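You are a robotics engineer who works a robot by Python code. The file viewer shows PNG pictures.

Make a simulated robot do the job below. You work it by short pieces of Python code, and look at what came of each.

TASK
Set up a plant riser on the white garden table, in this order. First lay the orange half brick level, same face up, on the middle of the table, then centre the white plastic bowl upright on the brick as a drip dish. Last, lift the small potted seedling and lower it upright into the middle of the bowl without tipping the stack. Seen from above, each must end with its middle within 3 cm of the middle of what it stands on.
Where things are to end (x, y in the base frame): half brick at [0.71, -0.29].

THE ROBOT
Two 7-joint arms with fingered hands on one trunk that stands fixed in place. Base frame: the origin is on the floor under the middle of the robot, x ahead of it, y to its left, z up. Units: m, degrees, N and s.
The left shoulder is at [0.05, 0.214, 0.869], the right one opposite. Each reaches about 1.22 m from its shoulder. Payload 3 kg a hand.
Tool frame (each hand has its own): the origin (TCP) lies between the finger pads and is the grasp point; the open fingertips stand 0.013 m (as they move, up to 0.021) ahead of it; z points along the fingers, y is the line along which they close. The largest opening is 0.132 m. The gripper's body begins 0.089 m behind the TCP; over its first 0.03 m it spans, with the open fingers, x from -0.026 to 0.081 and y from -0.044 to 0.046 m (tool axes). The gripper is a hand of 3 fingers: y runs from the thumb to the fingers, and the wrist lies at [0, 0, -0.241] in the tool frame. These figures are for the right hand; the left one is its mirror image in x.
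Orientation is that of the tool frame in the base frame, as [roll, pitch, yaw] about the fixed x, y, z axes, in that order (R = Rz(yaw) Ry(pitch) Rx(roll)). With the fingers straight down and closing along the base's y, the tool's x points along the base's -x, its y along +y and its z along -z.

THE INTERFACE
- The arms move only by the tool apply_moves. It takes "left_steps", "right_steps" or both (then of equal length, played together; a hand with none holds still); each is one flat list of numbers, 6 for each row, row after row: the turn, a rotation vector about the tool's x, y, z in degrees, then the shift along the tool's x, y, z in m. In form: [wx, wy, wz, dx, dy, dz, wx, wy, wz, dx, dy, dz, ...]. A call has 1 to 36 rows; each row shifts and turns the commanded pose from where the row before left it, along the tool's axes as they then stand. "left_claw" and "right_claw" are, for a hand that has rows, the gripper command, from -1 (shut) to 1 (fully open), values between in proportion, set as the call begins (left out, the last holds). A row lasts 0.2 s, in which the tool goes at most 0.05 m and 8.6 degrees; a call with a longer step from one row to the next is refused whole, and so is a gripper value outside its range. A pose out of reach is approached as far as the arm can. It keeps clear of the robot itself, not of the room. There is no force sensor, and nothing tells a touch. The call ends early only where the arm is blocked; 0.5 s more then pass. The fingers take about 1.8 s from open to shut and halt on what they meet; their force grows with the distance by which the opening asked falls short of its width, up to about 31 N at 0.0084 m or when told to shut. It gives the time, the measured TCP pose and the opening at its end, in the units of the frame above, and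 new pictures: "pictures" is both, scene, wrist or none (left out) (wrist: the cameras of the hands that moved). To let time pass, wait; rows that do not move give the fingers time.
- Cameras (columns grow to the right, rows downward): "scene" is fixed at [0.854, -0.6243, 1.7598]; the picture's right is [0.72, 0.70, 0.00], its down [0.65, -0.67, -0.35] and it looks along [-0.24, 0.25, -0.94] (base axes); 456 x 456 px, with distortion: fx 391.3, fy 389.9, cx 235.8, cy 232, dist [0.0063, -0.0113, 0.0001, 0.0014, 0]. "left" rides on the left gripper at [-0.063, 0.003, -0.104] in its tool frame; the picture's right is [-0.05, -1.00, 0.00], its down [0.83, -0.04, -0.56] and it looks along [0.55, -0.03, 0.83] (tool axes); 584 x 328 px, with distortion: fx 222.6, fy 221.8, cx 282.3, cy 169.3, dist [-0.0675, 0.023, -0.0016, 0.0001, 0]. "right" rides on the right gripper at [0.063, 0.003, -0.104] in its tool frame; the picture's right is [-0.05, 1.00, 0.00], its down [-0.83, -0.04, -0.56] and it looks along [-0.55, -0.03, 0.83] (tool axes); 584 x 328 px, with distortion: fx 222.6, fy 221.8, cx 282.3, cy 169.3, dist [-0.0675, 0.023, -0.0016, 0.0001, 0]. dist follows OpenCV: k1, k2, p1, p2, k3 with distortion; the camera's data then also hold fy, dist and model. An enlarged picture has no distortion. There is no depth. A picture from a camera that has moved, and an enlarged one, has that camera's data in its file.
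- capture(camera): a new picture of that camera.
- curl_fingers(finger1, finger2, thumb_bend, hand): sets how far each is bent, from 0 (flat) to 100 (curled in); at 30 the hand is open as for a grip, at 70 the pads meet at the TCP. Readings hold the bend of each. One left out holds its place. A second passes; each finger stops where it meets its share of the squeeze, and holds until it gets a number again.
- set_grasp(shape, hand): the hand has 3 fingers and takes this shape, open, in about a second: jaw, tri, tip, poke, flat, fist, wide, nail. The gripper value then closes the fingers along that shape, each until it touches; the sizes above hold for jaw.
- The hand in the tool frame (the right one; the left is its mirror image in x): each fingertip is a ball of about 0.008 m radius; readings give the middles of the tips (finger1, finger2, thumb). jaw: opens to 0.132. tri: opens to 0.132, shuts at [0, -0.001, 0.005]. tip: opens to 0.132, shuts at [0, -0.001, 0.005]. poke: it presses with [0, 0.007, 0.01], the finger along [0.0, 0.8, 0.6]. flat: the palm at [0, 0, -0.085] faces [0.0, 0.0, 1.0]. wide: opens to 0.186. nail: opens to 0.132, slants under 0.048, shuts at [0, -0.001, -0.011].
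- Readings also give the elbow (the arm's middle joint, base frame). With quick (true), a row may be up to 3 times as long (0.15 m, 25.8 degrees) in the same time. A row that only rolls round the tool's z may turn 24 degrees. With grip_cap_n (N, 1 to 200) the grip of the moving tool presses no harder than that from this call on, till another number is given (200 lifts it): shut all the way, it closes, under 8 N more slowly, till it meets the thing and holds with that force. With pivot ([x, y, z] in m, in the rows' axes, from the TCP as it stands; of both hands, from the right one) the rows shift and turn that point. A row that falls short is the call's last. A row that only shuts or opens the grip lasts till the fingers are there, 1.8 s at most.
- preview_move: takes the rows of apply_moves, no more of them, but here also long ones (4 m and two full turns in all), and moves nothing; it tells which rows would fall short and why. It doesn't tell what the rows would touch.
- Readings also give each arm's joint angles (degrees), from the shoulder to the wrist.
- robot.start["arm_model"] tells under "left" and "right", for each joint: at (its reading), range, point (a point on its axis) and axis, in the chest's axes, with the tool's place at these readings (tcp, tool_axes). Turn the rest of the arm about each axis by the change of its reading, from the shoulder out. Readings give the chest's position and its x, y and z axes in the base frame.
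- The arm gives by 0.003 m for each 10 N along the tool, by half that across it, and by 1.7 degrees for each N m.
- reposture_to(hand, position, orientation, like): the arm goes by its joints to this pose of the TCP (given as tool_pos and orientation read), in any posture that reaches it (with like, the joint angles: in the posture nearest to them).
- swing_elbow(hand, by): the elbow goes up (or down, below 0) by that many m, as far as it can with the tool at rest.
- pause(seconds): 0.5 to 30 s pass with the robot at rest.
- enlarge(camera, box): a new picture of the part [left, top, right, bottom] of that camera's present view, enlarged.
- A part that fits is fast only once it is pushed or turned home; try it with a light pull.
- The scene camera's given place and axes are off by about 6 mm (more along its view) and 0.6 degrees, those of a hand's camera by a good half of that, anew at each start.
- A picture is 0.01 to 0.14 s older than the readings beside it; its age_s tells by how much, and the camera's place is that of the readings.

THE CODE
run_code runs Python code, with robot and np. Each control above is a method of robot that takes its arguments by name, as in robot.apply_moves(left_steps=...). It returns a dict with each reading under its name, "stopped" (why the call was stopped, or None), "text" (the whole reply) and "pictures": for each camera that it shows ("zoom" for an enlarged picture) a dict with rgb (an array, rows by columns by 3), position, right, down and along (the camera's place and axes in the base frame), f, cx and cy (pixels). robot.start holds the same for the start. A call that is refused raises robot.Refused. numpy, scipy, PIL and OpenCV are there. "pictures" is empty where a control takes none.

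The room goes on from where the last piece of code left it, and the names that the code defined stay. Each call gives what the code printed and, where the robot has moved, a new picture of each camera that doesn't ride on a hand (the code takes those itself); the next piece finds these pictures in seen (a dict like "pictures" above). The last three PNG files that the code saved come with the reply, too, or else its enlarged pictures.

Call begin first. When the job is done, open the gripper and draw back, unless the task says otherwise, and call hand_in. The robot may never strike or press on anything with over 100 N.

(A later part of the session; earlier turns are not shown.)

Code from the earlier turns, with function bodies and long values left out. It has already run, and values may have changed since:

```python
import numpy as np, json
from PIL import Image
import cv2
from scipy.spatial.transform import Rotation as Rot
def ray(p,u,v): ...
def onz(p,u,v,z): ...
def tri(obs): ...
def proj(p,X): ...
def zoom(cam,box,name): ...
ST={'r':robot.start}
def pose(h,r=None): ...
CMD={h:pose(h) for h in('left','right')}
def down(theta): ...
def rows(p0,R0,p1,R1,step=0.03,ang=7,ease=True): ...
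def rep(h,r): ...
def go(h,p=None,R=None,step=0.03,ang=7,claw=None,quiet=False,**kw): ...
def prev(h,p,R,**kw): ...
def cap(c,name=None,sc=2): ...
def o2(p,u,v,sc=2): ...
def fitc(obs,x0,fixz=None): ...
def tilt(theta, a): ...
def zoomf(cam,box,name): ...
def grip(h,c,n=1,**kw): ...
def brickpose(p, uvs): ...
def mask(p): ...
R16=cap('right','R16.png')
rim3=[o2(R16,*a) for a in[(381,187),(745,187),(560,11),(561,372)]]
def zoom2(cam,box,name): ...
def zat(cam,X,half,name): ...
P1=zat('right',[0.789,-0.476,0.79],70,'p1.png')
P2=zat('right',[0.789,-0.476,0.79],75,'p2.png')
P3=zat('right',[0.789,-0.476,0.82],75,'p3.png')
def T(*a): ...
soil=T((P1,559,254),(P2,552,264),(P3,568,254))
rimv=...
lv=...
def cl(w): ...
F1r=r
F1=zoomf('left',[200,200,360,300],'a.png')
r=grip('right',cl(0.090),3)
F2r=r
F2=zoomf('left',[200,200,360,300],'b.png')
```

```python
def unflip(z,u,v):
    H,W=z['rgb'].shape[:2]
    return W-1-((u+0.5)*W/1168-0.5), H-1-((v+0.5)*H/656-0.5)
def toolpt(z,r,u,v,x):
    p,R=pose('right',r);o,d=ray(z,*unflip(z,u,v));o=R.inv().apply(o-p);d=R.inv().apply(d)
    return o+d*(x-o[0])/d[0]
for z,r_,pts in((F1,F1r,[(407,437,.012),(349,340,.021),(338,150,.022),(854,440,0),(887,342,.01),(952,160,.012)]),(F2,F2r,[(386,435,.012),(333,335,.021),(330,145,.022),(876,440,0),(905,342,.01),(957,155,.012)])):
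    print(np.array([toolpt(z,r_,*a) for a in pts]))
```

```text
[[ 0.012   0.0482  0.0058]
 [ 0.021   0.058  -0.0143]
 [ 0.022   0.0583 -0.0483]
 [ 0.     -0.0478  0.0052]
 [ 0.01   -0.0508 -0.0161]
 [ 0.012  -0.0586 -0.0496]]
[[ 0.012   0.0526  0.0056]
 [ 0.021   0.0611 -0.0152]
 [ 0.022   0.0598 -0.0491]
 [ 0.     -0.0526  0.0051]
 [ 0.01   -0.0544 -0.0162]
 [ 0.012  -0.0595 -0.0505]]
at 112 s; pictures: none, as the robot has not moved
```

```python
POT=np.array([0.790,-0.478,0.761])
def handsph(w):
    t=w/2+0.008; out=[]
    def seg(a,b,r0,r1):
        for s_ in np.linspace(0,1,8): out.append(np.r_[np.array(a)*(1-s_)+np.array(b)*s_,r0*(1-s_)+r1*s_])
    for x in(0.012,-0.012):
        a=[x,t,0.005];b=[x,t+0.0098-0.25*(t-0.048),-0.015];c=[x,0.0585+0.35*(t-0.048),-0.049];d=[x,0.03,-0.092]
        seg(a,b,0.008,0.0085);seg(b,c,0.0085,0.0095);seg(c,d,0.0095,0.011)
    t+=0.0005
    a=[0,-t,0.0045];b=[0,-(t+0.003-0.2*(t-0.048)),-0.016];c=[0,-0.059-0.2*(t-0.048),-0.05];d=[0,-0.03,-0.092]
    seg(a,b,0.009,0.0095);seg(b,c,0.0095,0.0115);seg(c,d,0.0115,0.012)
    return np.array(out)
# leaves: tips + bases as ellipses
tips=[v[0] for v in lv[:8]]
leaf=[]
for tp in tips:
    rel=tp-POT; dirn=rel[:2]/np.linalg.norm(rel[:2]); base=np.r_[dirn*0.014,rel[2]-0.013]; side=np.r_[-dirn[1],dirn[0],0]
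    for s_ in np.linspace(0,1,7):
        c=base*(1-s_)+rel*s_+[0,0,0.007*np.sin(np.pi*s_)]; wd=0.011*np.sin(np.pi*s_)**0.7 if 0<s_<1 else 0
        leaf+= [c,c+side*wd,c-side*wd]
leaf+= [v[0]-POT for v in lv[8:]]
leaf=np.array(leaf)
def leafclr(p,R,w):
    q=R.inv().apply(leaf-p);S=handsph(w)
    d1=(np.linalg.norm(q[:,None]-S[None,:,:3],axis=2)-S[:,3]).min()
    def box(lo,hi):
        e=np.maximum(np.array(lo)-q,q-np.array(hi));return np.where((e<0).all(1),e.max(1),np.linalg.norm(np.maximum(e,0),axis=1)).min()
    return min(d1,box([-0.028,-0.045,-0.2],[0.028,0.045,-0.085]),box([0,-0.02,-0.13],[0.081,0.02,-0.089]))
def bowlclr(p,R,w,sh=(0,0),dz=0.003):
    S=handsph(w);c=R.apply(S[:,:3])+p+np.r_[sh,-dz]
    rr=np.hypot(c[:,0],c[:,1]);P=np.stack([rr,c[:,2]],1)
    a=np.array([0.0735,0]);b=np.array([0.042,-0.073]);s_=np.clip((P-a)@(b-a)/((b-a)@(b-a)),0,1)
    d=np.linalg.norm(P-(a+s_[:,None]*(b-a)),axis=1)-S[:,3]
    return d[:48].min(),d[48:].min()
for th in(76.5,256.5):
  sg=-1 if th<180 else 1
  for al in(0,20,30,35,40,45,50,55,60):
    R=tilt(th,sg*al)
    for d in(0.008,0.012):
        p=np.array([0,0,-d])-R.apply([0,0,0.005])
        print(th,al,d,'leaf %.4f'%leafclr(p,R,0.081),'bowl',np.array(bowlclr(p,R,0.081)),'open',np.array(bowlclr(p,R,0.088)),'z',R.apply([0,0,1]))
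```

```text
76.5 0 0.008 leaf -0.0095 bowl [0.0082 0.0093] open [0.0057 0.0061] z [ 0.  0. -1.]
76.5 0 0.012 leaf -0.0118 bowl [0.0064 0.0078] open [0.0041 0.0045] z [ 0.  0. -1.]
76.5 20 0.008 leaf -0.0088 bowl [0.0045 0.0093] open [0.0022 0.0061] z [ 0.3326 -0.0798 -0.9397]
76.5 20 0.012 leaf -0.0126 bowl [0.0029 0.0077] open [0.0006 0.0045] z [ 0.3326 -0.0798 -0.9397]
76.5 30 0.008 leaf -0.0026 bowl [0.0025 0.0093] open [0.0002 0.0061] z [ 0.4862 -0.1167 -0.866 ]
76.5 30 0.012 leaf -0.0061 bowl [0.0009 0.0077] open [-0.0014  0.0045] z [ 0.4862 -0.1167 -0.866 ]
76.5 35 0.008 leaf -0.0019 bowl [0.0015 0.0093] open [-0.0008  0.0061] z [ 0.5577 -0.1339 -0.8192]
76.5 35 0.012 leaf -0.0052 bowl [-0.0001  0.0077] open [-0.0023  0.0045] z [ 0.5577 -0.1339 -0.8192]
76.5 40 0.008 leaf -0.0006 bowl [0.0005 0.0093] open [-0.0017  0.0061] z [ 0.625  -0.1501 -0.766 ]
76.5 40 0.012 leaf -0.0036 bowl [-0.0011  0.0077] open [-0.0033  0.0045] z [ 0.625  -0.1501 -0.766 ]
76.5 45 0.008 leaf 0.0015 bowl [-0.0008  0.0087] open [-0.0027  0.0061] z [ 0.6876 -0.1651 -0.7071]
76.5 45 0.012 leaf 0.0002 bowl [-0.0027  0.0062] open [-0.0043  0.0045] z [ 0.6876 -0.1651 -0.7071]
76.5 50 0.008 leaf 0.0065 bowl [-0.0028  0.0066] open [-0.0044  0.0053] z [ 0.7449 -0.1788 -0.6428]
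76.5 50 0.012 leaf 0.0082 bowl [-0.0051  0.0039] open [-0.0065  0.0027] z [ 0.7449 -0.1788 -0.6428]
76.5 55 0.008 leaf 0.0144 bowl [-0.0055  0.0042] open [-0.0067  0.0031] z [ 0.7965 -0.1912 -0.5736]
76.5 55 0.012 leaf 0.0165 bowl [-0.0083  0.0011] open [-0.0085  0.0002] z [ 0.7965 -0.1912 -0.5736]
76.5 60 0.008 leaf 0.0224 bowl [-0.0085  0.0012] open [-0.0088  0.0004] z [ 0.8421 -0.2022 -0.5   ]
76.5 60 0.012 leaf 0.0247 bowl [-0.009  -0.0022] open [-0.0087 -0.0027] z [ 0.8421 -0.2022 -0.5   ]
256.5 0 0.008 leaf -0.0095 bowl [0.0082 0.0093] open [0.0057 0.0061] z [ 0.  0. -1.]
256.5 0 0.012 leaf -0.0118 bowl [0.0064 0.0078] open [0.0041 0.0045] z [ 0.  0. -1.]
256.5 20 0.008 leaf -0.0088 bowl [0.0045 0.0093] open [0.0022 0.0061] z [ 0.3326 -0.0798 -0.9397]
256.5 20 0.012 leaf -0.0126 bowl [0.0029 0.0077] open [0.0006 0.0045] z [ 0.3326 -0.0798 -0.9397]
256.5 30 0.008 leaf -0.0026 bowl [0.0025 0.0093] open [0.0002 0.0061] z [ 0.4862 -0.1167 -0.866 ]
256.5 30 0.012 leaf -0.0061 bowl [0.0009 0.0077] open [-0.0014  0.0045] z [ 0.4862 -0.1167 -0.866 ]
256.5 35 0.008 leaf -0.0019 bowl [0.0015 0.0093] open [-0.0008  0.0061] z [ 0.5577 -0.1339 -0.8192]
256.5 35 0.012 leaf -0.0052 bowl [-0.0001  0.0077] open [-0.0023  0.0045] z [ 0.5577 -0.1339 -0.8192]
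256.5 40 0.008 leaf -0.0006 bowl [0.0005 0.0093] open [-0.0017  0.0061] z [ 0.625  -0.1501 -0.766 ]
256.5 40 0.012 leaf -0.0036 bowl [-0.0011  0.0077] open [-0.0033  0.0045] z [ 0.625  -0.1501 -0.766 ]
256.5 45 0.008 leaf 0.0015 bowl [-0.0008  0.0087] open [-0.0027  0.0061] z [ 0.6876 -0.1651 -0.7071]
256.5 45 0.012 leaf 0.0002 bowl [-0.0027  0.0062] open [-0.0043  0.0045] z [ 0.6876 -0.1651 -0.7071]
256.5 50 0.008 leaf 0.0065 bowl [-0.0028  0.0066] open [-0.0044  0.0053] z [ 0.7449 -0.1788 -0.6428]
256.5 50 0.012 leaf 0.0056 bowl [-0.0051  0.0039] open [-0.0065  0.0027] z [ 0.7449 -0.1788 -0.6428]
256.5 55 0.008 leaf 0.0114 bowl [-0.0055  0.0042] open [-0.0067  0.0031] z [ 0.7965 -0.1912 -0.5736]
256.5 55 0.012 leaf 0.0091 bowl [-0.0083  0.0011] open [-0.0085  0.0002] z [ 0.7965 -0.1912 -0.5736]
256.5 60 0.008 leaf 0.0152 bowl [-0.0085  0.0012] open [-0.0088  0.0004] z [ 0.8421 -0.2022 -0.5   ]
256.5 60 0.012 leaf 0.0132 bowl [-0.009  -0.0022] open [-0.0087 -0.0027] z [ 0.8421 -0.2022 -0.5   ]
at 112 s; pictures: none, as the robot has not moved
```

```python
for sh in('tip','tri'):
    r=robot.set_grasp(shape=sh,hand='right');print(sh,r['right_fingertips'],r['right_bend'])
    r=grip('right',cl(0.080),5)
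    cap('right',sh+'.png',1)
r=robot.set_grasp(shape='jaw',hand='right');ST['r']=r
RG=tilt(76.5,-45)
r=go('right',[0.62,-0.12,0.93],down(-15),step=0.04)
for P in([0.66,-0.40,0.95],[0.72,-0.461,0.83],[0.787,-0.477,0.753],[0.787,-0.477,0.92],[0.71,-0.29,0.92],[0.71,-0.29,0.81]): prev('right',P,RG)
```

```text
tip [[0.0124, 0.074, 0.0054], [-0.0109, 0.0735, 0.0049], [0.0002, -0.0753, 0.0056]] [30.0, 30.0, 30.0]
right t 115.7 pos [0.6227, -0.0797, 0.8003] ori [-179.9, 0.2, 74.6] w 0.0807 j [3.9, 13.4, -18.0, 21.3, 33.8, 17.9, 15.1] stopped None
   tips [[0.012, 0.0482, 0.0046], [-0.0121, 0.0472, 0.005], [0.0, -0.0491, 0.0055]] bend [46.0, 46.0, 45.0]
tri [[0.0124, 0.072, 0.0055], [-0.012, 0.0711, 0.0059], [-0.0002, -0.0741, 0.005]] [31.0, 32.0, 31.0]
right t 119.0 pos [0.6226, -0.0797, 0.8003] ori [-179.9, 0.2, 74.6] w 0.08 j [3.9, 13.4, -18.0, 21.3, 33.8, 17.9, 15.1] stopped None
   tips [[0.012, 0.0468, 0.0047], [-0.0121, 0.0477, 0.0053], [0.0009, -0.0487, 0.0037]] bend [46.0, 46.0, 46.0]
right t 121.7 pos [0.6225, -0.1196, 0.9293] ori [-180.0, 0.1, 74.7] w 0.1313 j [8.2, 9.9, -16.0, 19.6, 29.2, 23.4, 13.7] stopped None
   err [ 0.0025  0.0004 -0.0007] [-0.0965  0.0261 -0.3   ]
every row is in reach
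right fingertips at the last pose, as now bent (base frame): [[0.673, -0.326, 0.937], [0.69, -0.329, 0.954], [0.646, -0.472, 0.946]]
every row is in reach
right fingertips at the last pose, as now bent (base frame): [[0.733, -0.388, 0.817], [0.749, -0.391, 0.834], [0.705, -0.533, 0.826]]
every row is in reach
right fingertips at the last pose, as now bent (base frame): [[0.799, -0.404, 0.74], [0.816, -0.407, 0.757], [0.772, -0.55, 0.749]]
every row is in reach
right fingertips at the last pose, as now bent (base frame): [[0.8, -0.404, 0.907], [0.817, -0.407, 0.924], [0.772, -0.55, 0.916]]
every row is in reach
right fingertips at the last pose, as now bent (base frame): [[0.724, -0.217, 0.907], [0.74, -0.22, 0.924], [0.696, -0.362, 0.916]]
every row is in reach
right fingertips at the last pose, as now bent (base frame): [[0.723, -0.217, 0.797], [0.74, -0.22, 0.814], [0.696, -0.362, 0.806]]
at 122 s; pictures: scene, tip.png, tri.png
```

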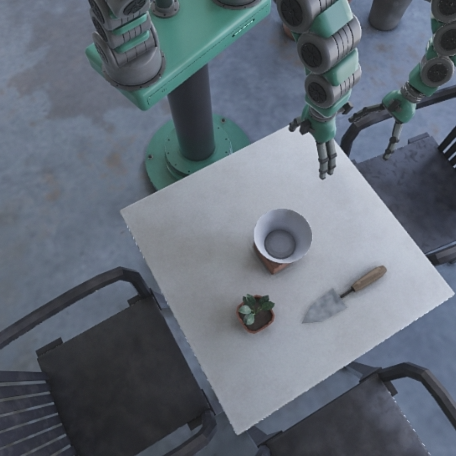

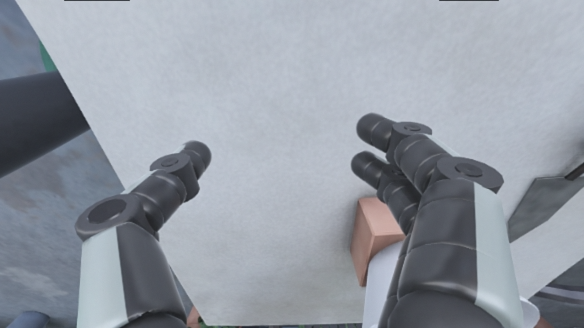

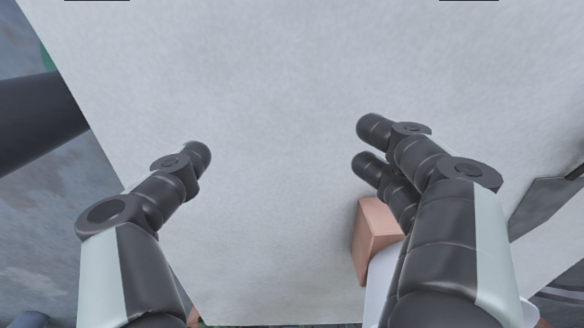

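```python
az=RG.apply([0,0,1])
G=POT+[0,0,-0.011]-az*0.005
print(G)
r=go('right',[0.62,-0.30,0.96],down(30),step=0.04)
r=go('right',[0.66,-0.447,0.92],RG,step=0.03)
r=go('right',G-az*0.07,RG,step=0.02,claw=cl(0.116))
Q1=cap('right','Q1.png')
```

```text
[ 0.7866 -0.4772  0.7535]
right t 124.2 pos [0.6207, -0.299, 0.9578] ori [-179.8, -0.3, 119.7] w 0.1313 j [16.1, 10.0, -6.6, 19.7, 12.2, 23.7, -43.0] stopped None
   err [ 0.0007  0.001  -0.0022] [ 0.1607  0.3228 -0.2995]
right t 127.1 pos [0.6597, -0.4452, 0.9185] ori [180.0, 44.8, 166.3] w 0.1313 j [23.3, 7.3, 3.6, 31.7, -17.7, -4.3, -86.2] stopped None
   err [-0.0003  0.0018 -0.0015] [ 0.047   0.1944 -0.2   ]
right t 129.7 pos [0.7392, -0.4636, 0.8006] ori [179.9, 44.8, 166.2] w 0.1145 j [21.8, 14.5, 1.7, 27.9, -16.8, -6.7, -83.5] stopped None
   err [ 0.0008  0.002  -0.0024] [ 0.116   0.1776 -0.2294]
at 130 s; pictures: scene, Q1.png
```

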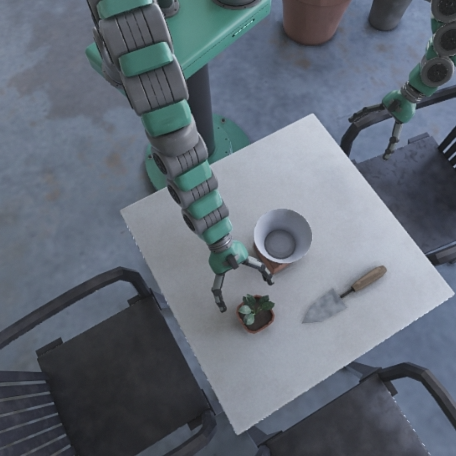

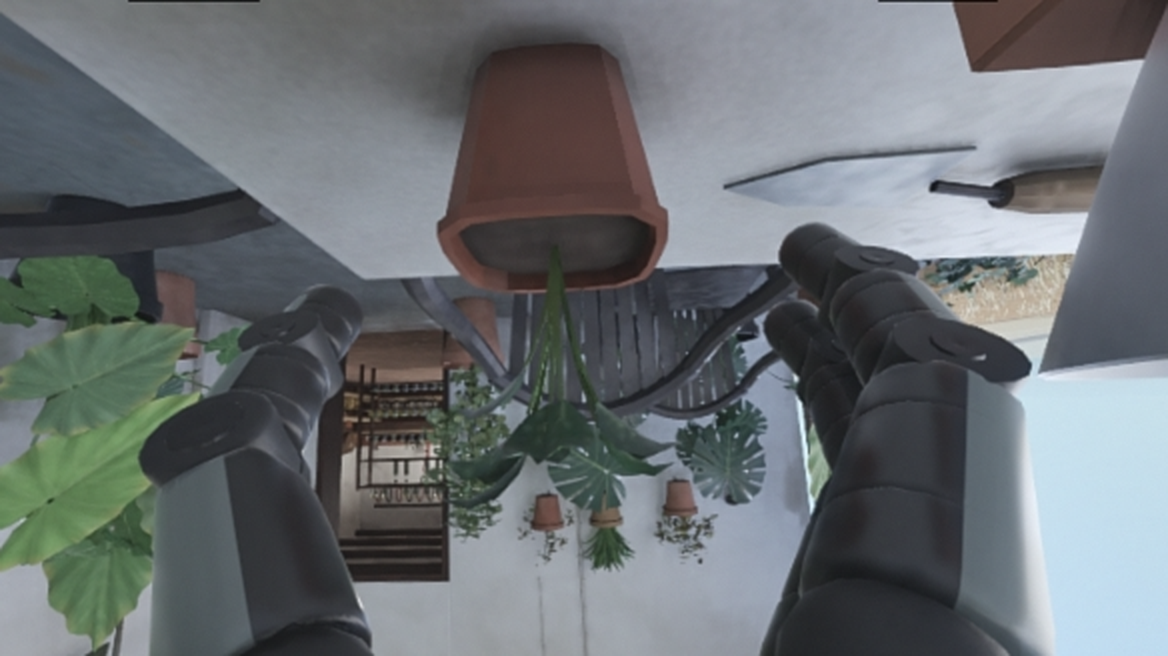

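```python
def potpts(c,yaw=-13.5,z=0):
    pts=[]
    for k in range(4):
        for a,b in((0.0405,-0.028),(0.043,0),(0.0405,0.028)):
            pts.append(Rot.from_euler('z',yaw+90*k,degrees=True).apply([a,b,z])+c)
    return np.array(pts)
def overlay(p,X,name,sc=2,flip=False):
    im=np.array(Image.fromarray(p['rgb']).resize((p['rgb'].shape[1]*sc,p['rgb'].shape[0]*sc),Image.LANCZOS))
    for u,v in (proj(p,X)+0.5)*sc-0.5: cv2.circle(im,(int(round(u)),int(round(v))),2,(0,255,255),-1)
    Image.fromarray(im[::-1,::-1] if flip else im).save(name)
overlay(Q1,np.r_[potpts(POT),leaf+POT],'a.png',flip=True)
print(T((Q1,555,248),(P1,559,254),(P2,552,264),(P3,568,254)))
r=go('right',G-az*0.03,RG,step=0.01)
Q2=cap('right'); overlay(Q2,potpts(POT),'b.png',flip=True)
zoom2('scene',[205,245,305,345],'c.png')
```

```text
(array([ 0.7893, -0.479 ,  0.7562]), 0.0017)
right t 131.7 pos [0.7675, -0.4698, 0.7733] ori [179.9, 44.9, 166.3] w 0.1145 j [20.4, 16.5, 2.7, 26.1, -16.3, -6.3, -84.7] stopped None
   err [ 0.0016  0.0024 -0.0014] [ 0.0923  0.0806 -0.1294]
at 132 s; pictures: scene, a.png, b.png, c.png
```

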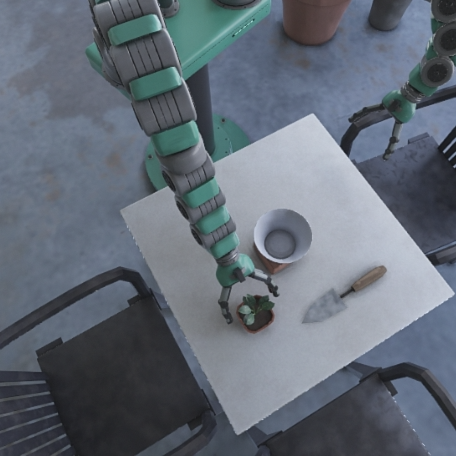

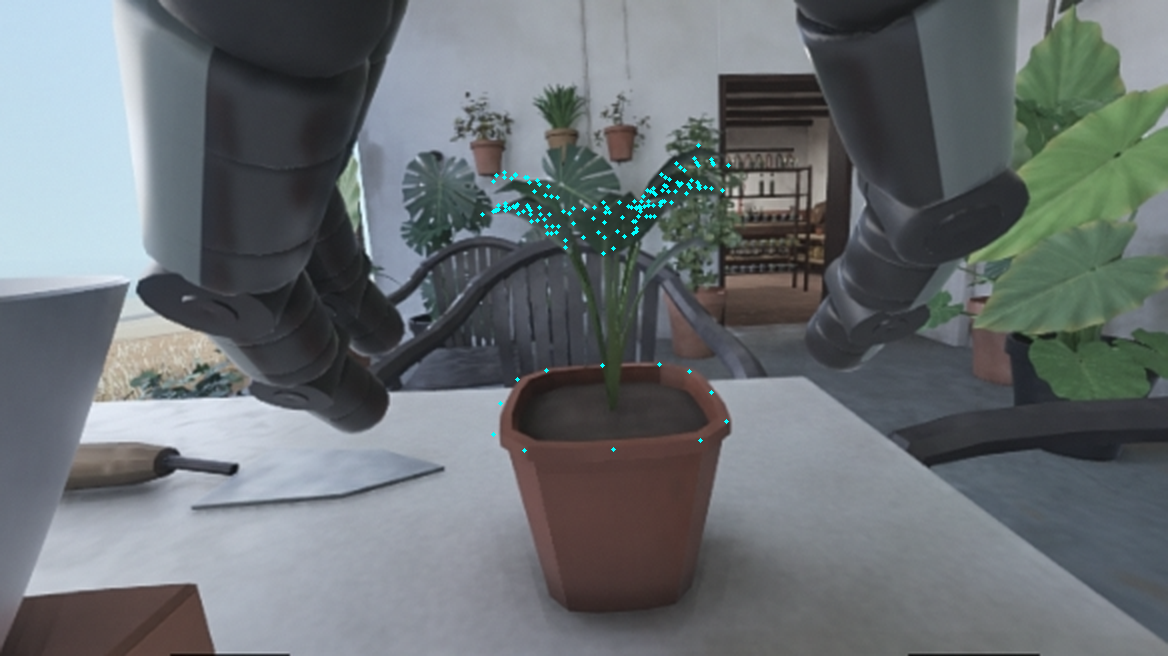

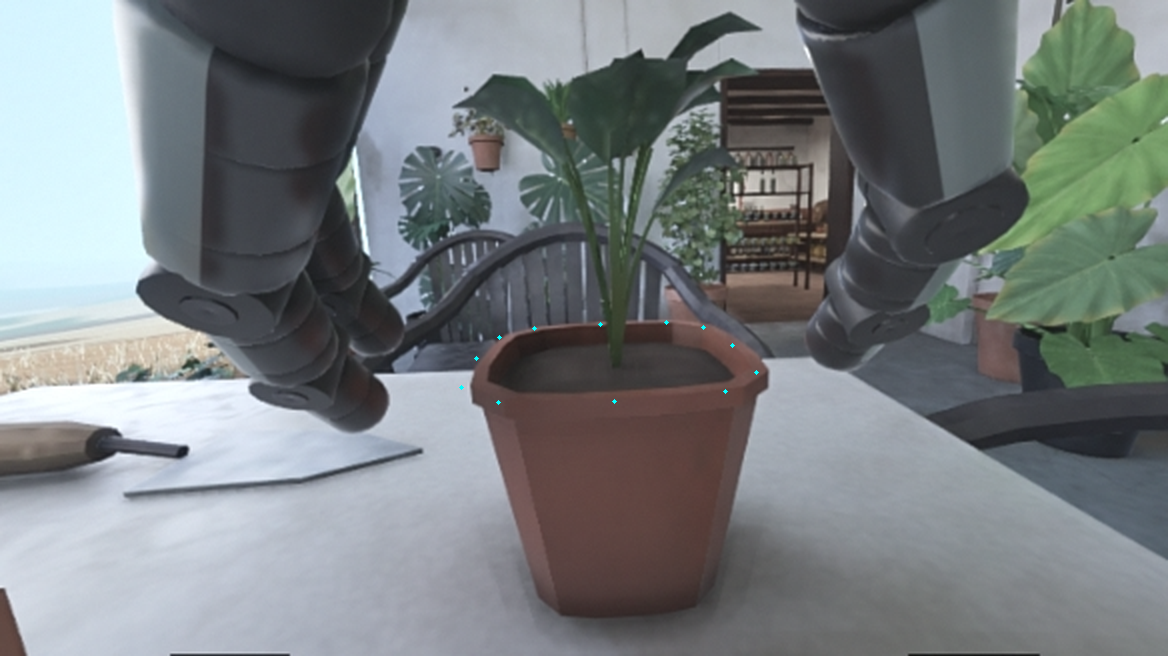

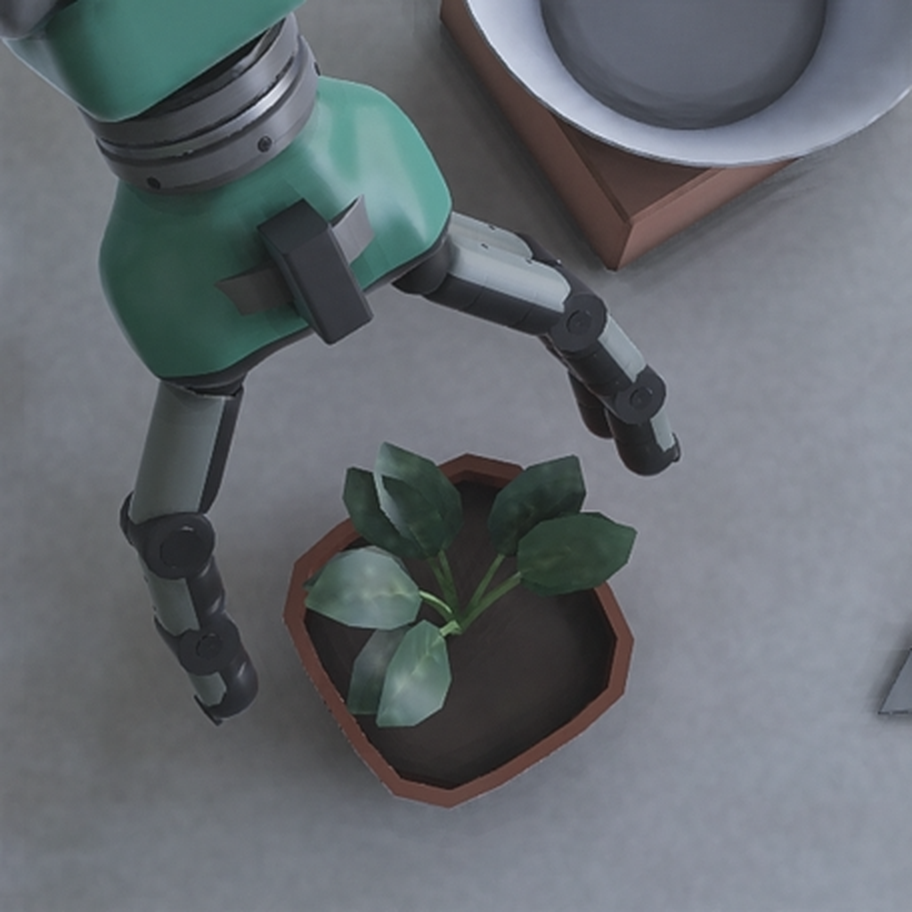

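```python
def fl(uv): return np.array([1167,655])-((np.array(uv)+0.5)*2-0.5)
def unfl(u,v): return (np.array([1167-u,655-v])+0.5)/2-0.5
p,R=pose('right'); tp=R.apply(np.array(ST['r']['right_fingertips']))+p
print(fl(proj(Q2,tp)))
overlay(Q2,np.r_[tp,potpts(POT)],'b.png',flip=True)
print(fl(proj(Q2,potpts(POT))))
Z=zoomf('right',[170,70,380,188],'a.png')
```

```text
[[358.1211 387.5736]
 [375.4047 317.4633]
 [824.1081 330.0504]]
[[666.3888 322.2327]
 [600.4518 324.    ]
 [534.3368 328.3224]
 [499.1703 336.8617]
 [476.0623 357.5526]
 [460.9855 386.7222]
 [498.3714 402.3336]
 [613.6006 400.6146]
 [725.4404 390.6288]
 [755.6625 371.9442]
 [731.8719 345.2707]
 [703.0382 327.3611]]
at 132 s; pictures: b.png, a.png
```

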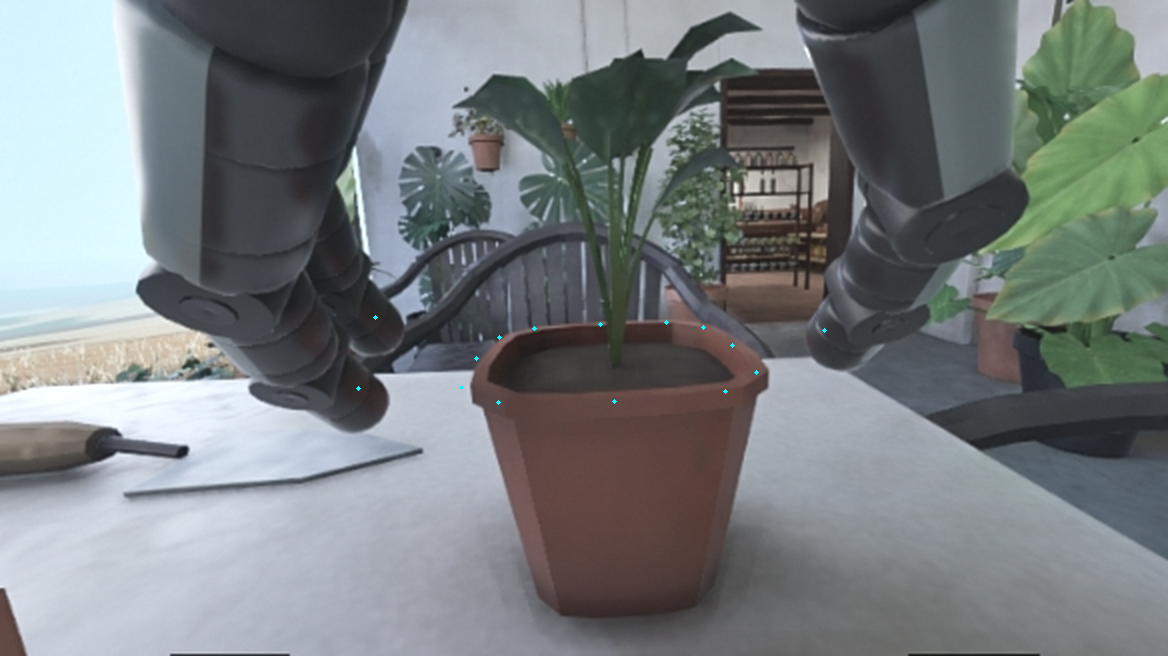

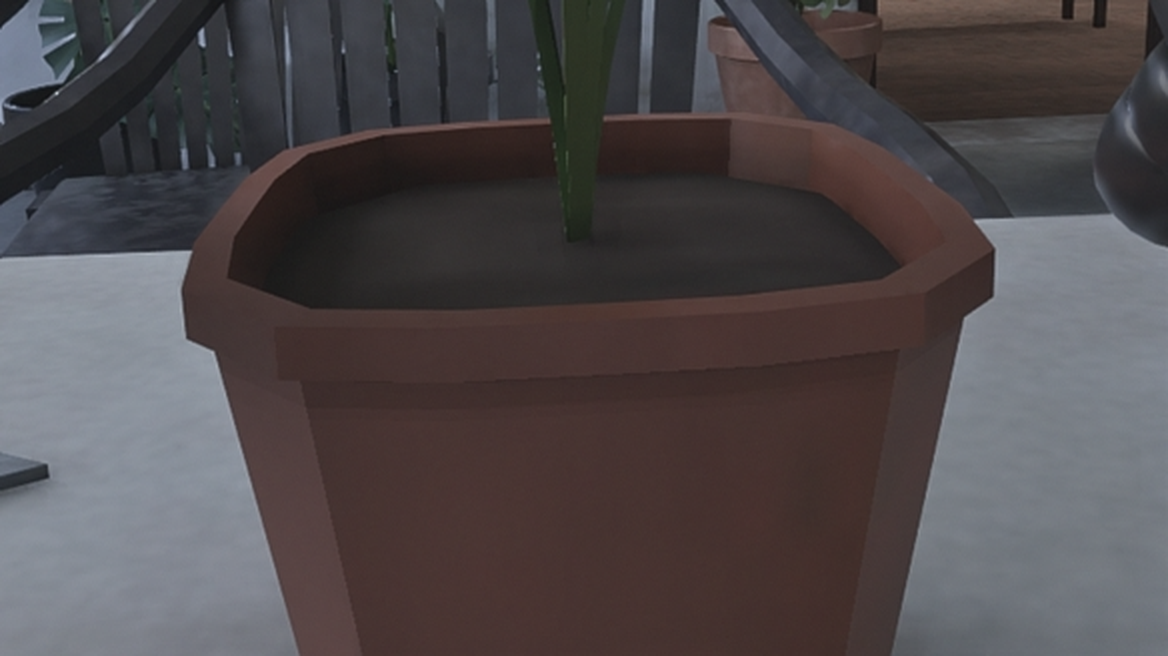

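```python
def gom(h,P,R=None,**kw):
    # move so that the measured position becomes P
    pm,Rm=pose(h); pc,Rc=CMD[h]
    return go(h,np.array(P)+(pc-pm),R,**kw)
POT=np.array([0.790,-0.479,0.764])
G=POT+[0,0,-0.0115]-az*0.005;print(G)
r=gom('right',G,step=0.005)
Q3=cap('right'); p,R=pose('right'); tp=R.apply(np.array(ST['r']['right_fingertips']))+p;print(tp)
overlay(Q3,np.r_[tp,potpts(POT)],'b.png',flip=True)
zoom2('scene',[215,260,295,340],'c.png')
```

```text
[ 0.7866 -0.4782  0.756 ]
right t 133.8 pos [0.7853, -0.4792, 0.7552] ori [180.0, 44.9, 166.2] w 0.1145 j [19.5, 17.9, 3.7, 24.6, -18.1, -5.7, -84.1] stopped None
   err [ 0.0003  0.0014 -0.0023] [ 0.0236  0.0972 -0.3   ]
[[ 0.7963 -0.4143  0.744 ]
 [ 0.8127 -0.4176  0.7601]
 [ 0.773  -0.5449  0.752 ]]
at 134 s; pictures: scene, b.png, c.png
```

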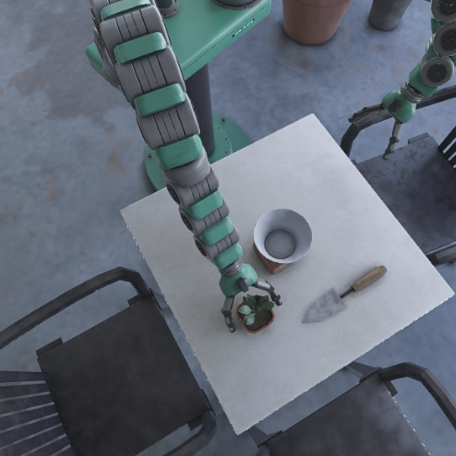

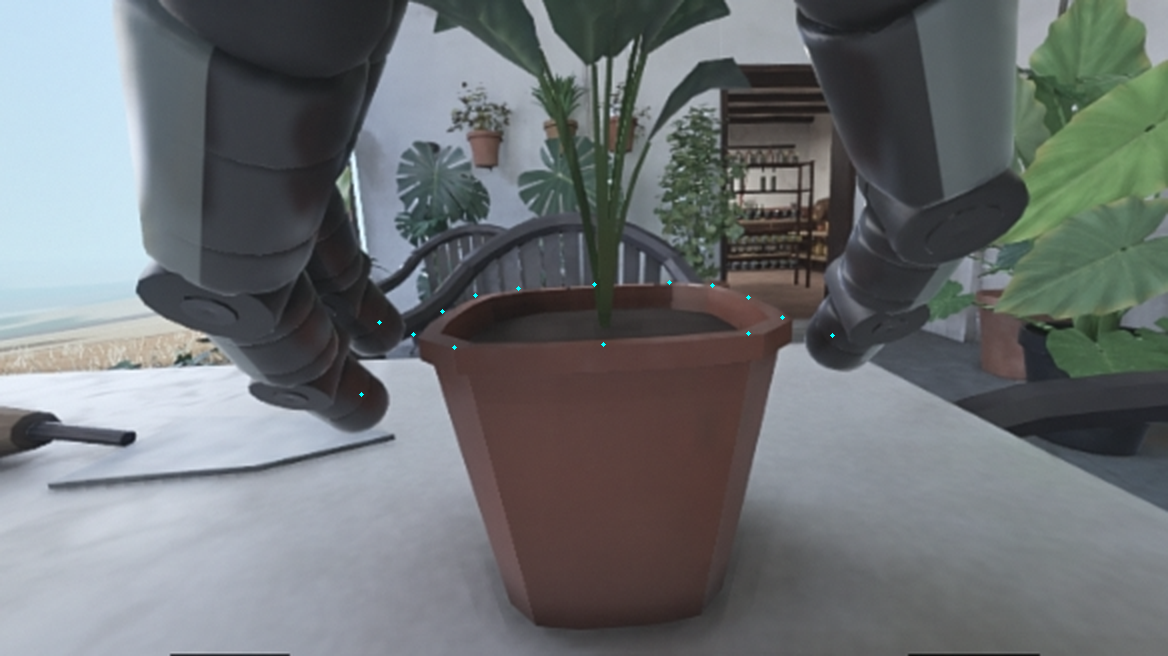

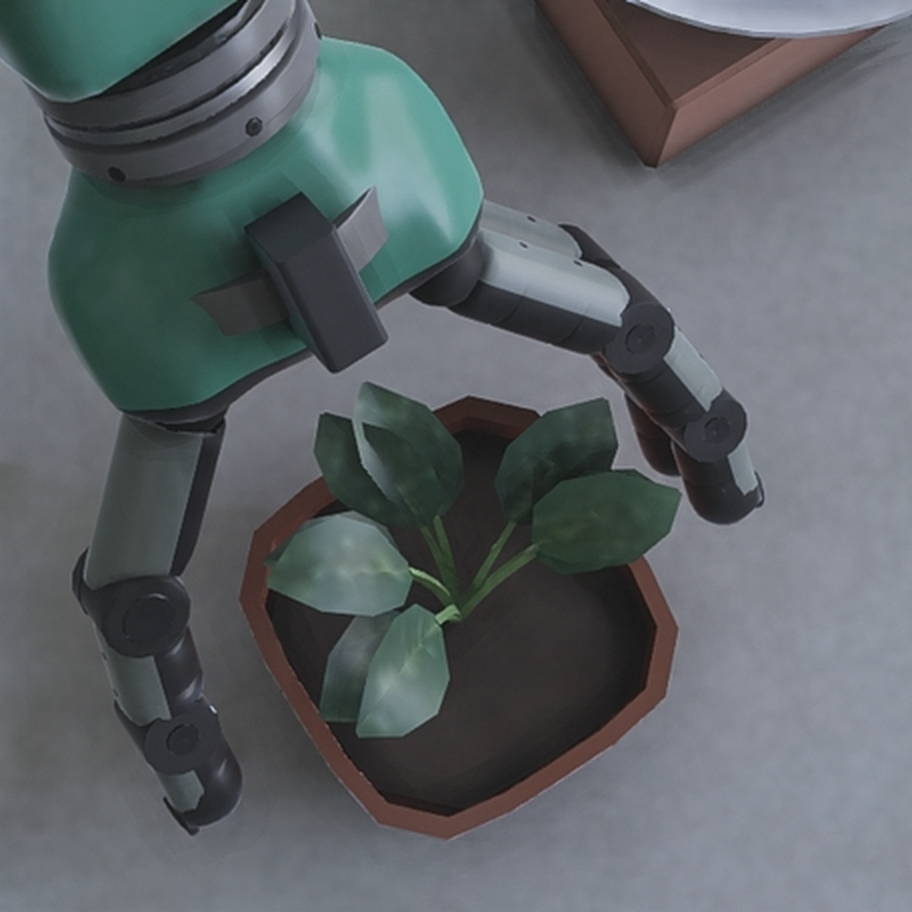

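```python
r=grip('right',-1,6,grip_cap_n=12)
Q4=cap('right'); p,R=pose('right'); tp=R.apply(np.array(ST['r']['right_fingertips']))+p;print(tp)
overlay(Q4,np.r_[tp,potpts(POT)],'b.png',flip=True)
zoom2('scene',[215,260,295,340],'c.png')
```

```text
right t 136.6 pos [0.7855, -0.4794, 0.7556] ori [179.8, 44.9, 166.3] w 0.0751 j [19.5, 17.9, 3.7, 24.6, -18.2, -5.7, -84.1] stopped None
   tips [[0.0121, 0.0434, 0.0044], [-0.0126, 0.0463, 0.005], [-0.0002, -0.0491, 0.0043]] bend [49.0, 47.0, 47.0]
[[ 0.7904 -0.4359  0.744 ]
 [ 0.8085 -0.4373  0.7611]
 [ 0.7771 -0.5279  0.7526]]
at 137 s; pictures: scene, b.png, c.png
```

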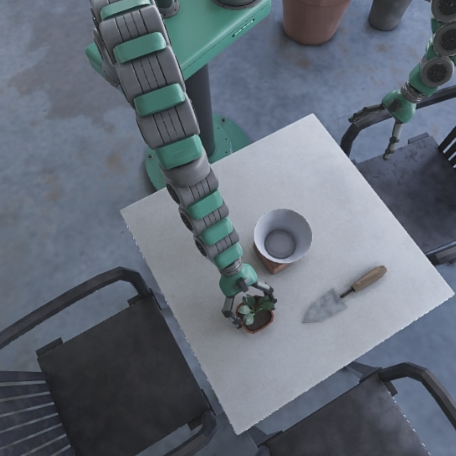

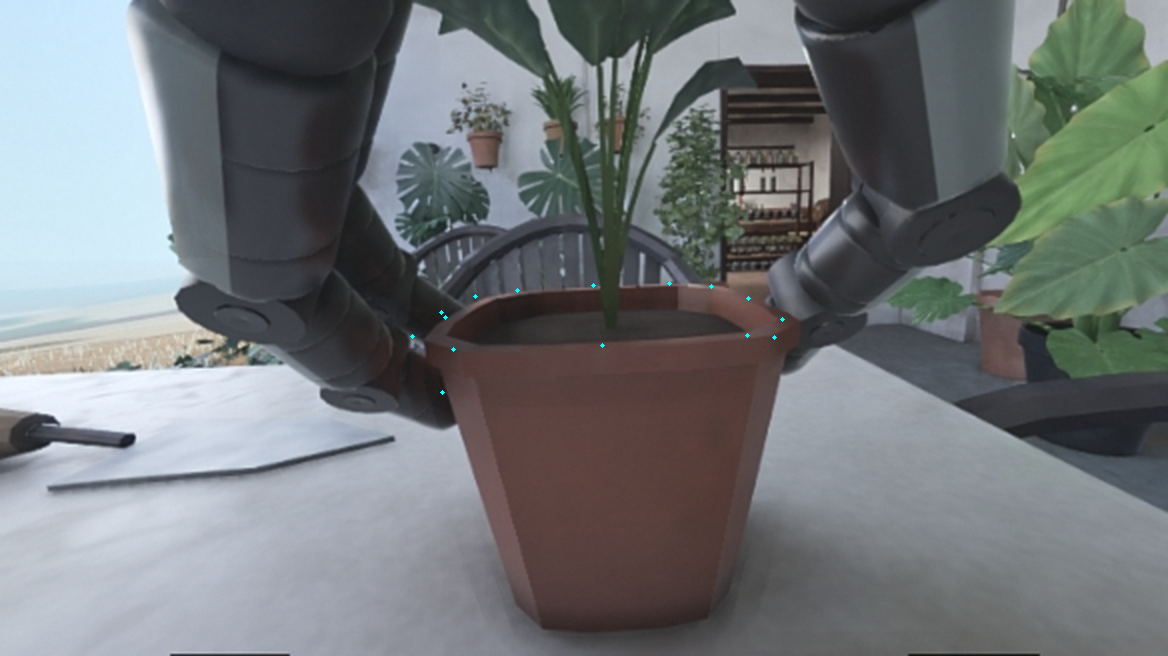

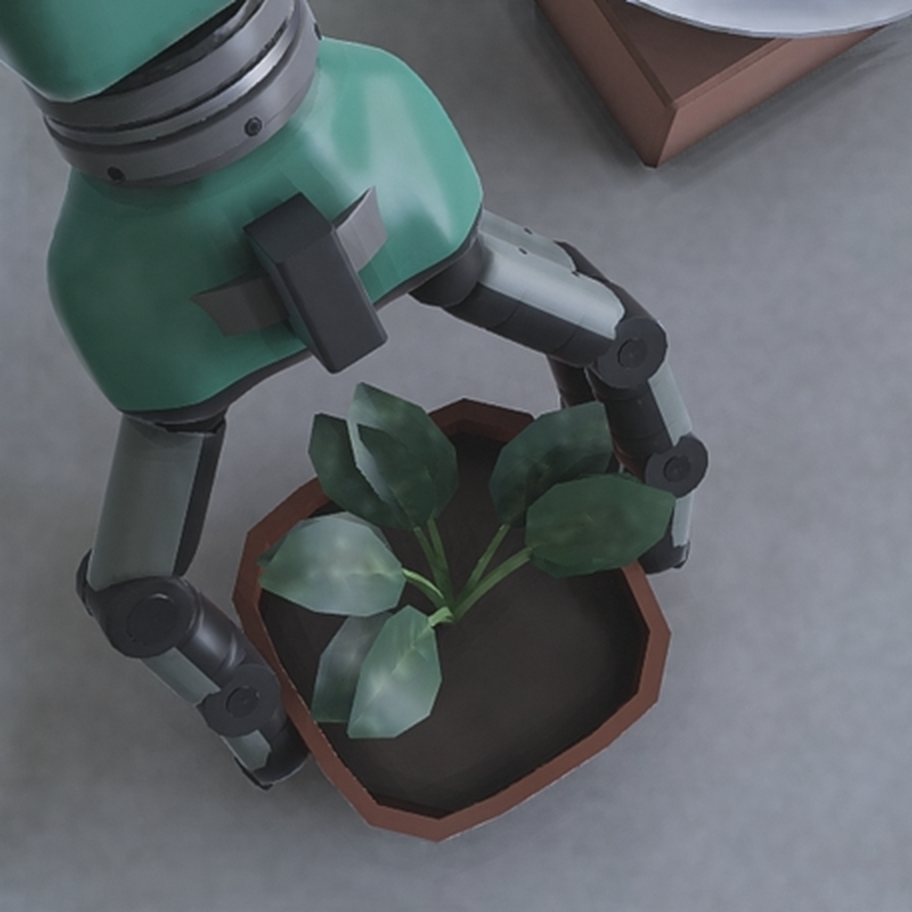

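```python
G0=pose('right')[0].copy()
r=go('right',CMD['right'][0]+[0,0,0.016],step=0.004);print(r['right_fingertips'])
Q5=cap('right'); p,R=pose('right'); tp=R.apply(np.array(ST['r']['right_fingertips']))+p
overlay(Q5,np.r_[tp,potpts(POT+p-G0)],'b.png',flip=True)
zoom2('scene',[215,260,295,340],'c.png')
```

```text
right t 138.6 pos [0.7859, -0.4799, 0.7716] ori [179.9, 44.9, 166.3] w 0.0751 j [19.3, 17.3, 4.0, 24.7, -18.8, -5.1, -83.8] stopped None
   err [ 0.0009  0.0007 -0.0019] [ 0.0923  0.0806 -0.1294]
[[0.0121, 0.0434, 0.0044], [-0.0126, 0.0463, 0.005], [-0.0002, -0.0491, 0.0043]]
at 139 s; pictures: scene, b.png, c.png
```

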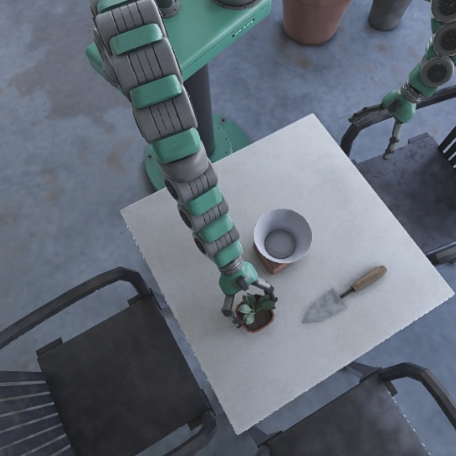

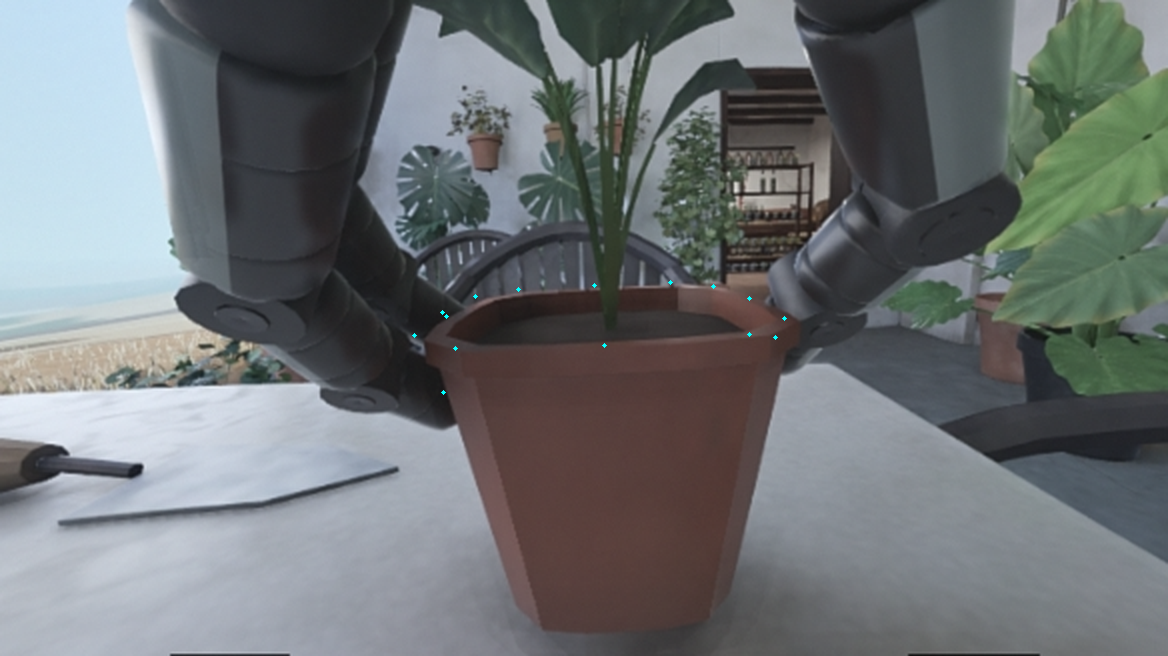

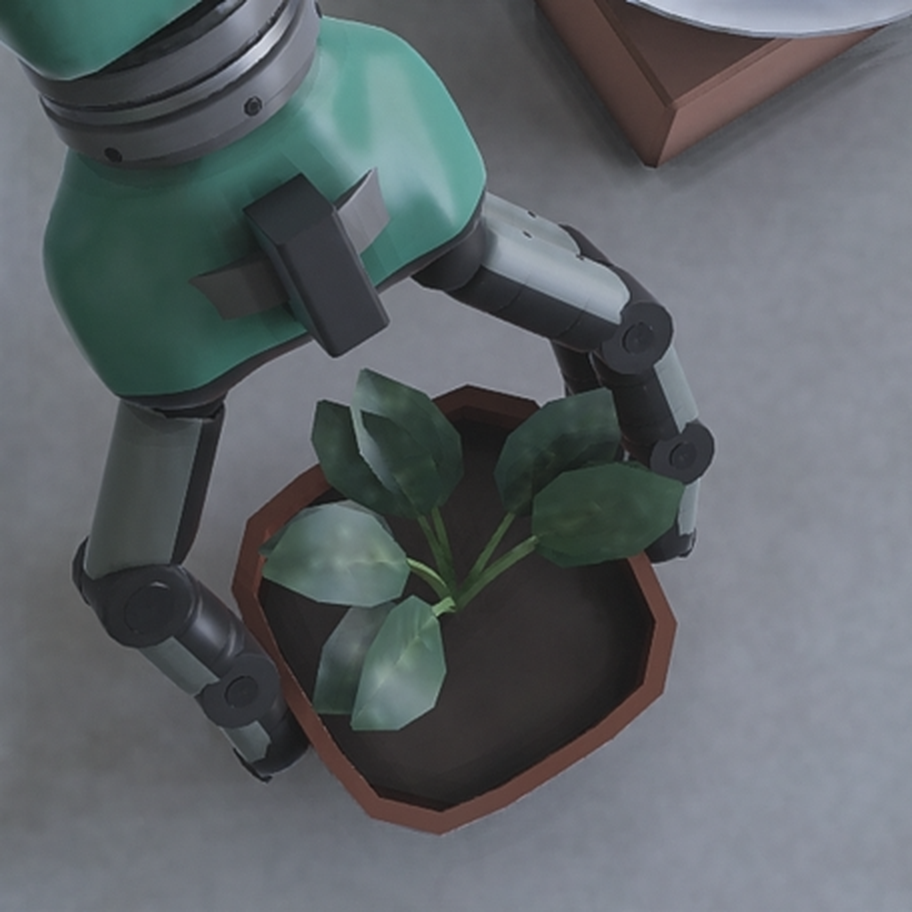

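```python
r=gom('right',[0.7859,-0.4799,0.915],step=0.014)
r=gom('right',[0.7076,-0.2915,0.915],step=0.014)
r=gom('right',[0.7076,-0.2915,0.895],step=0.006);print(r['right_fingertips'])
Q6=cap('right'); Image.fromarray(Q6['rgb'][::-1,::-1]).resize((1168,656),Image.LANCZOS).save('b.png')
zoom2('scene',[235,185,335,285],'c.png')
zoomf('left',[215,200,425,318],'a.png')
```

```text
right t 141.7 pos [0.7849, -0.4799, 0.9147] ori [179.9, 44.9, 166.1] w 0.0751 j [15.0, 12.6, 8.8, 23.6, -24.5, 1.0, -83.8] stopped None
   err [-0.0001  0.0007 -0.0022] [ 0.0924  0.0804 -0.3294]
right t 145.8 pos [0.7095, -0.2903, 0.9153] ori [180.0, 44.9, 166.3] w 0.0752 j [6.2, 7.8, -7.6, 31.0, -2.4, -3.9, -68.3] stopped None
   err [ 0.0018  0.0019 -0.0019] [ 0.0235  0.0972 -0.2   ]
right t 147.3 pos [0.7069, -0.2905, 0.8967] ori [-180.0, 44.7, 166.3] w 0.0752 j [6.2, 8.4, -8.1, 31.4, -1.9, -4.9, -67.6] stopped None
   err [ 0.0011  0.0029 -0.0002] [ 0.0705  0.2916 -0.2   ]
[[0.0121, 0.0434, 0.0044], [-0.0126, 0.0463, 0.005], [-0.0002, -0.0491, 0.0043]]
at 147 s; pictures: scene, b.png, c.png, a.png
```

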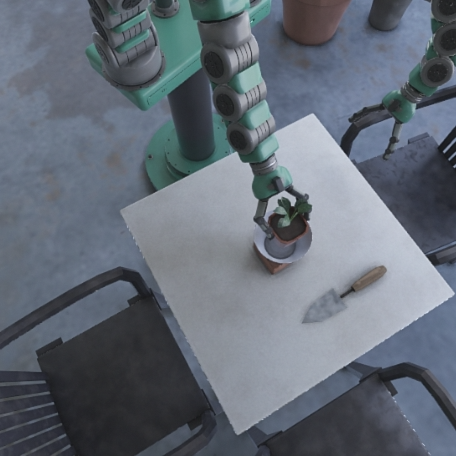

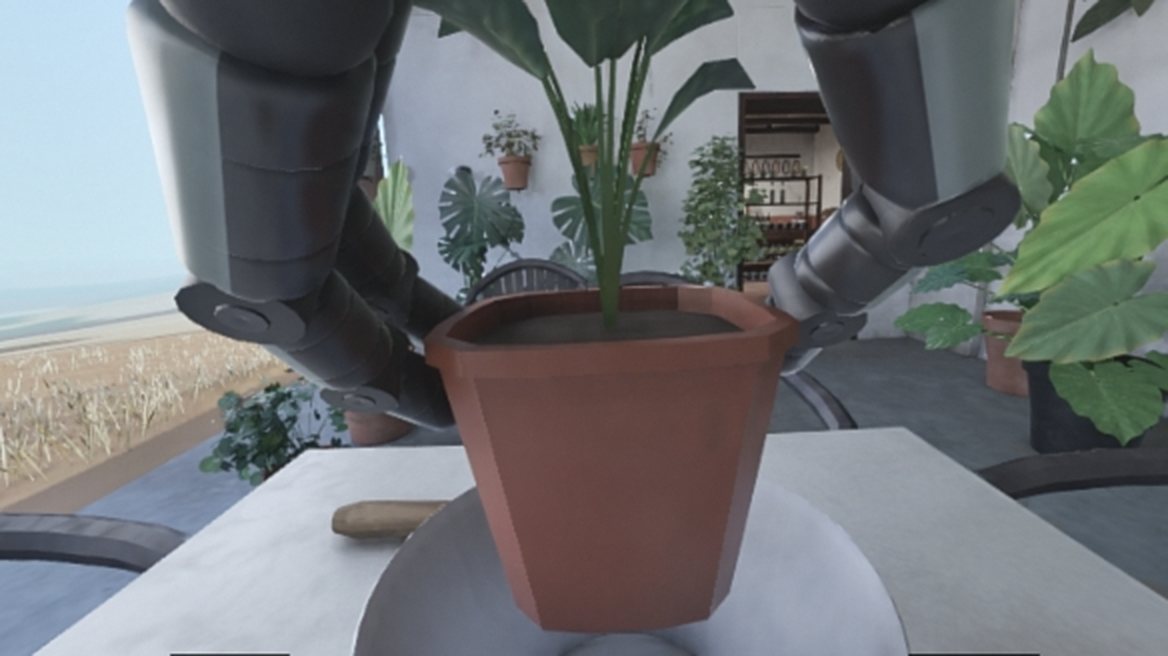

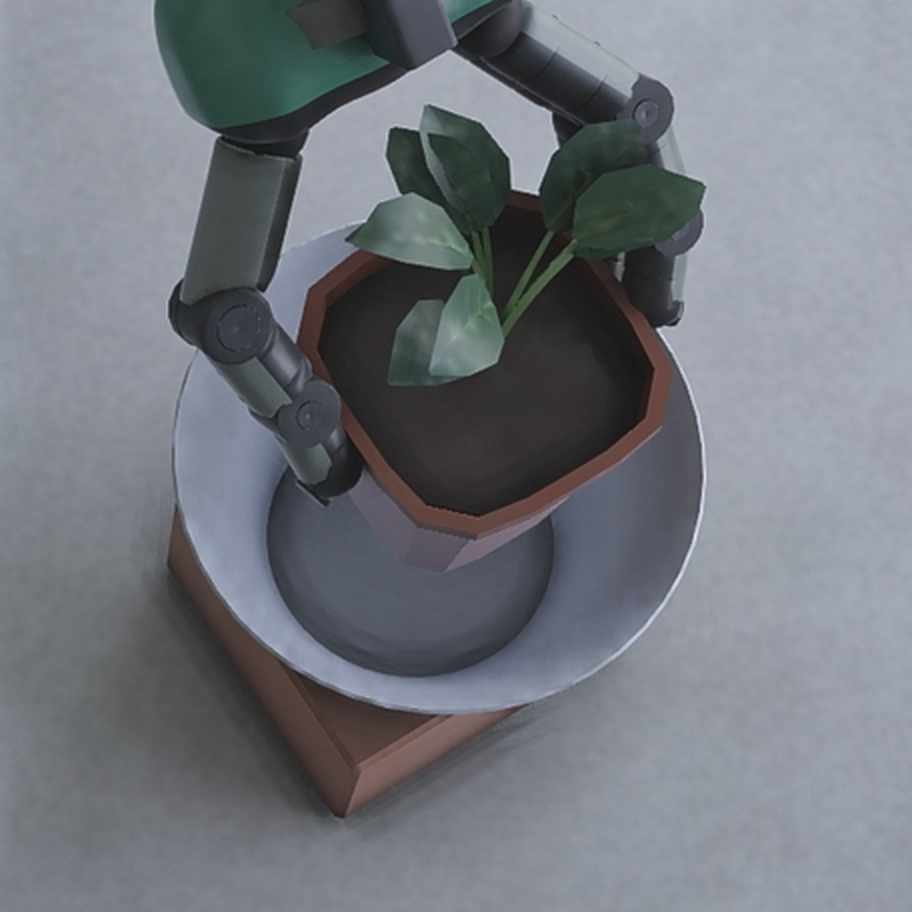

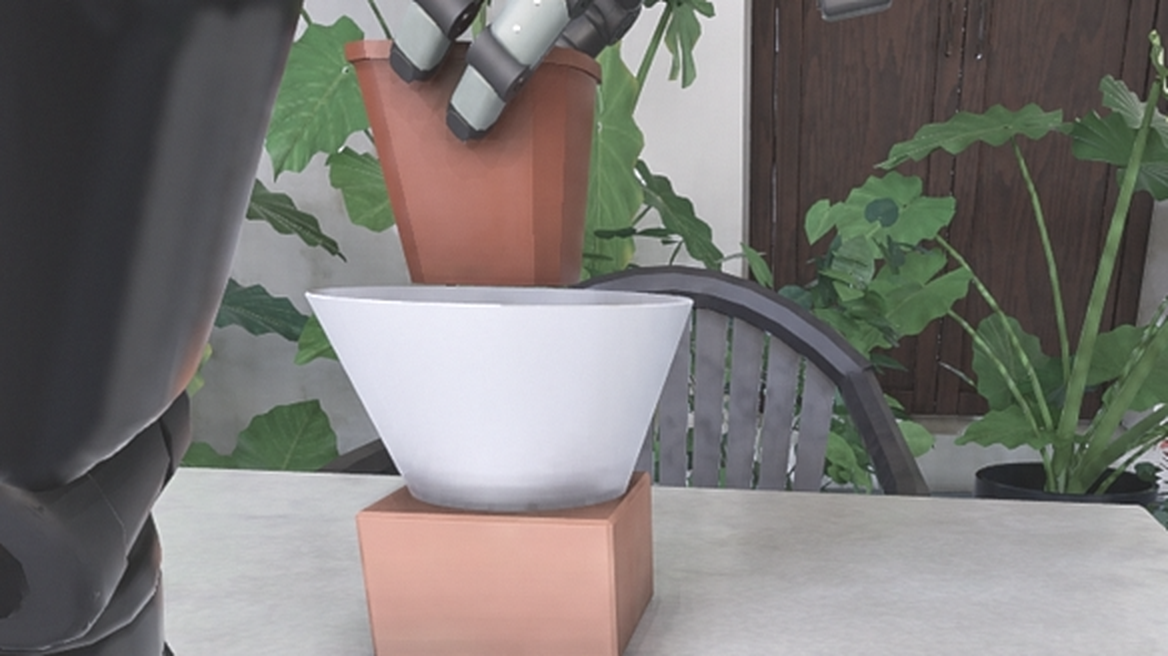

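```python
def look(n=''):
    Q=cap('right'); Image.fromarray(Q['rgb'][::-1,::-1]).resize((1168,656),Image.LANCZOS).save('b.png')
    z1=zoom2('scene',[243,190,323,270],'c.png')
    z2=zoomf('left',[255,205,385,278],'a.png')
    return Q,z1,z2
r=gom('right',[0.7082,-0.2922,0.832],step=0.007)
V1=look()
```

```text
right t 150.4 pos [0.7085, -0.293, 0.8297] ori [179.9, 44.9, 166.2] w 0.0752 j [6.5, 11.0, -9.6, 31.9, 1.7, -8.1, -67.8] stopped None
   err [ 0.0014  0.0021 -0.0025] [ 0.0924  0.0805 -0.2294]
at 150 s; pictures: scene, b.png, c.png, a.png
```

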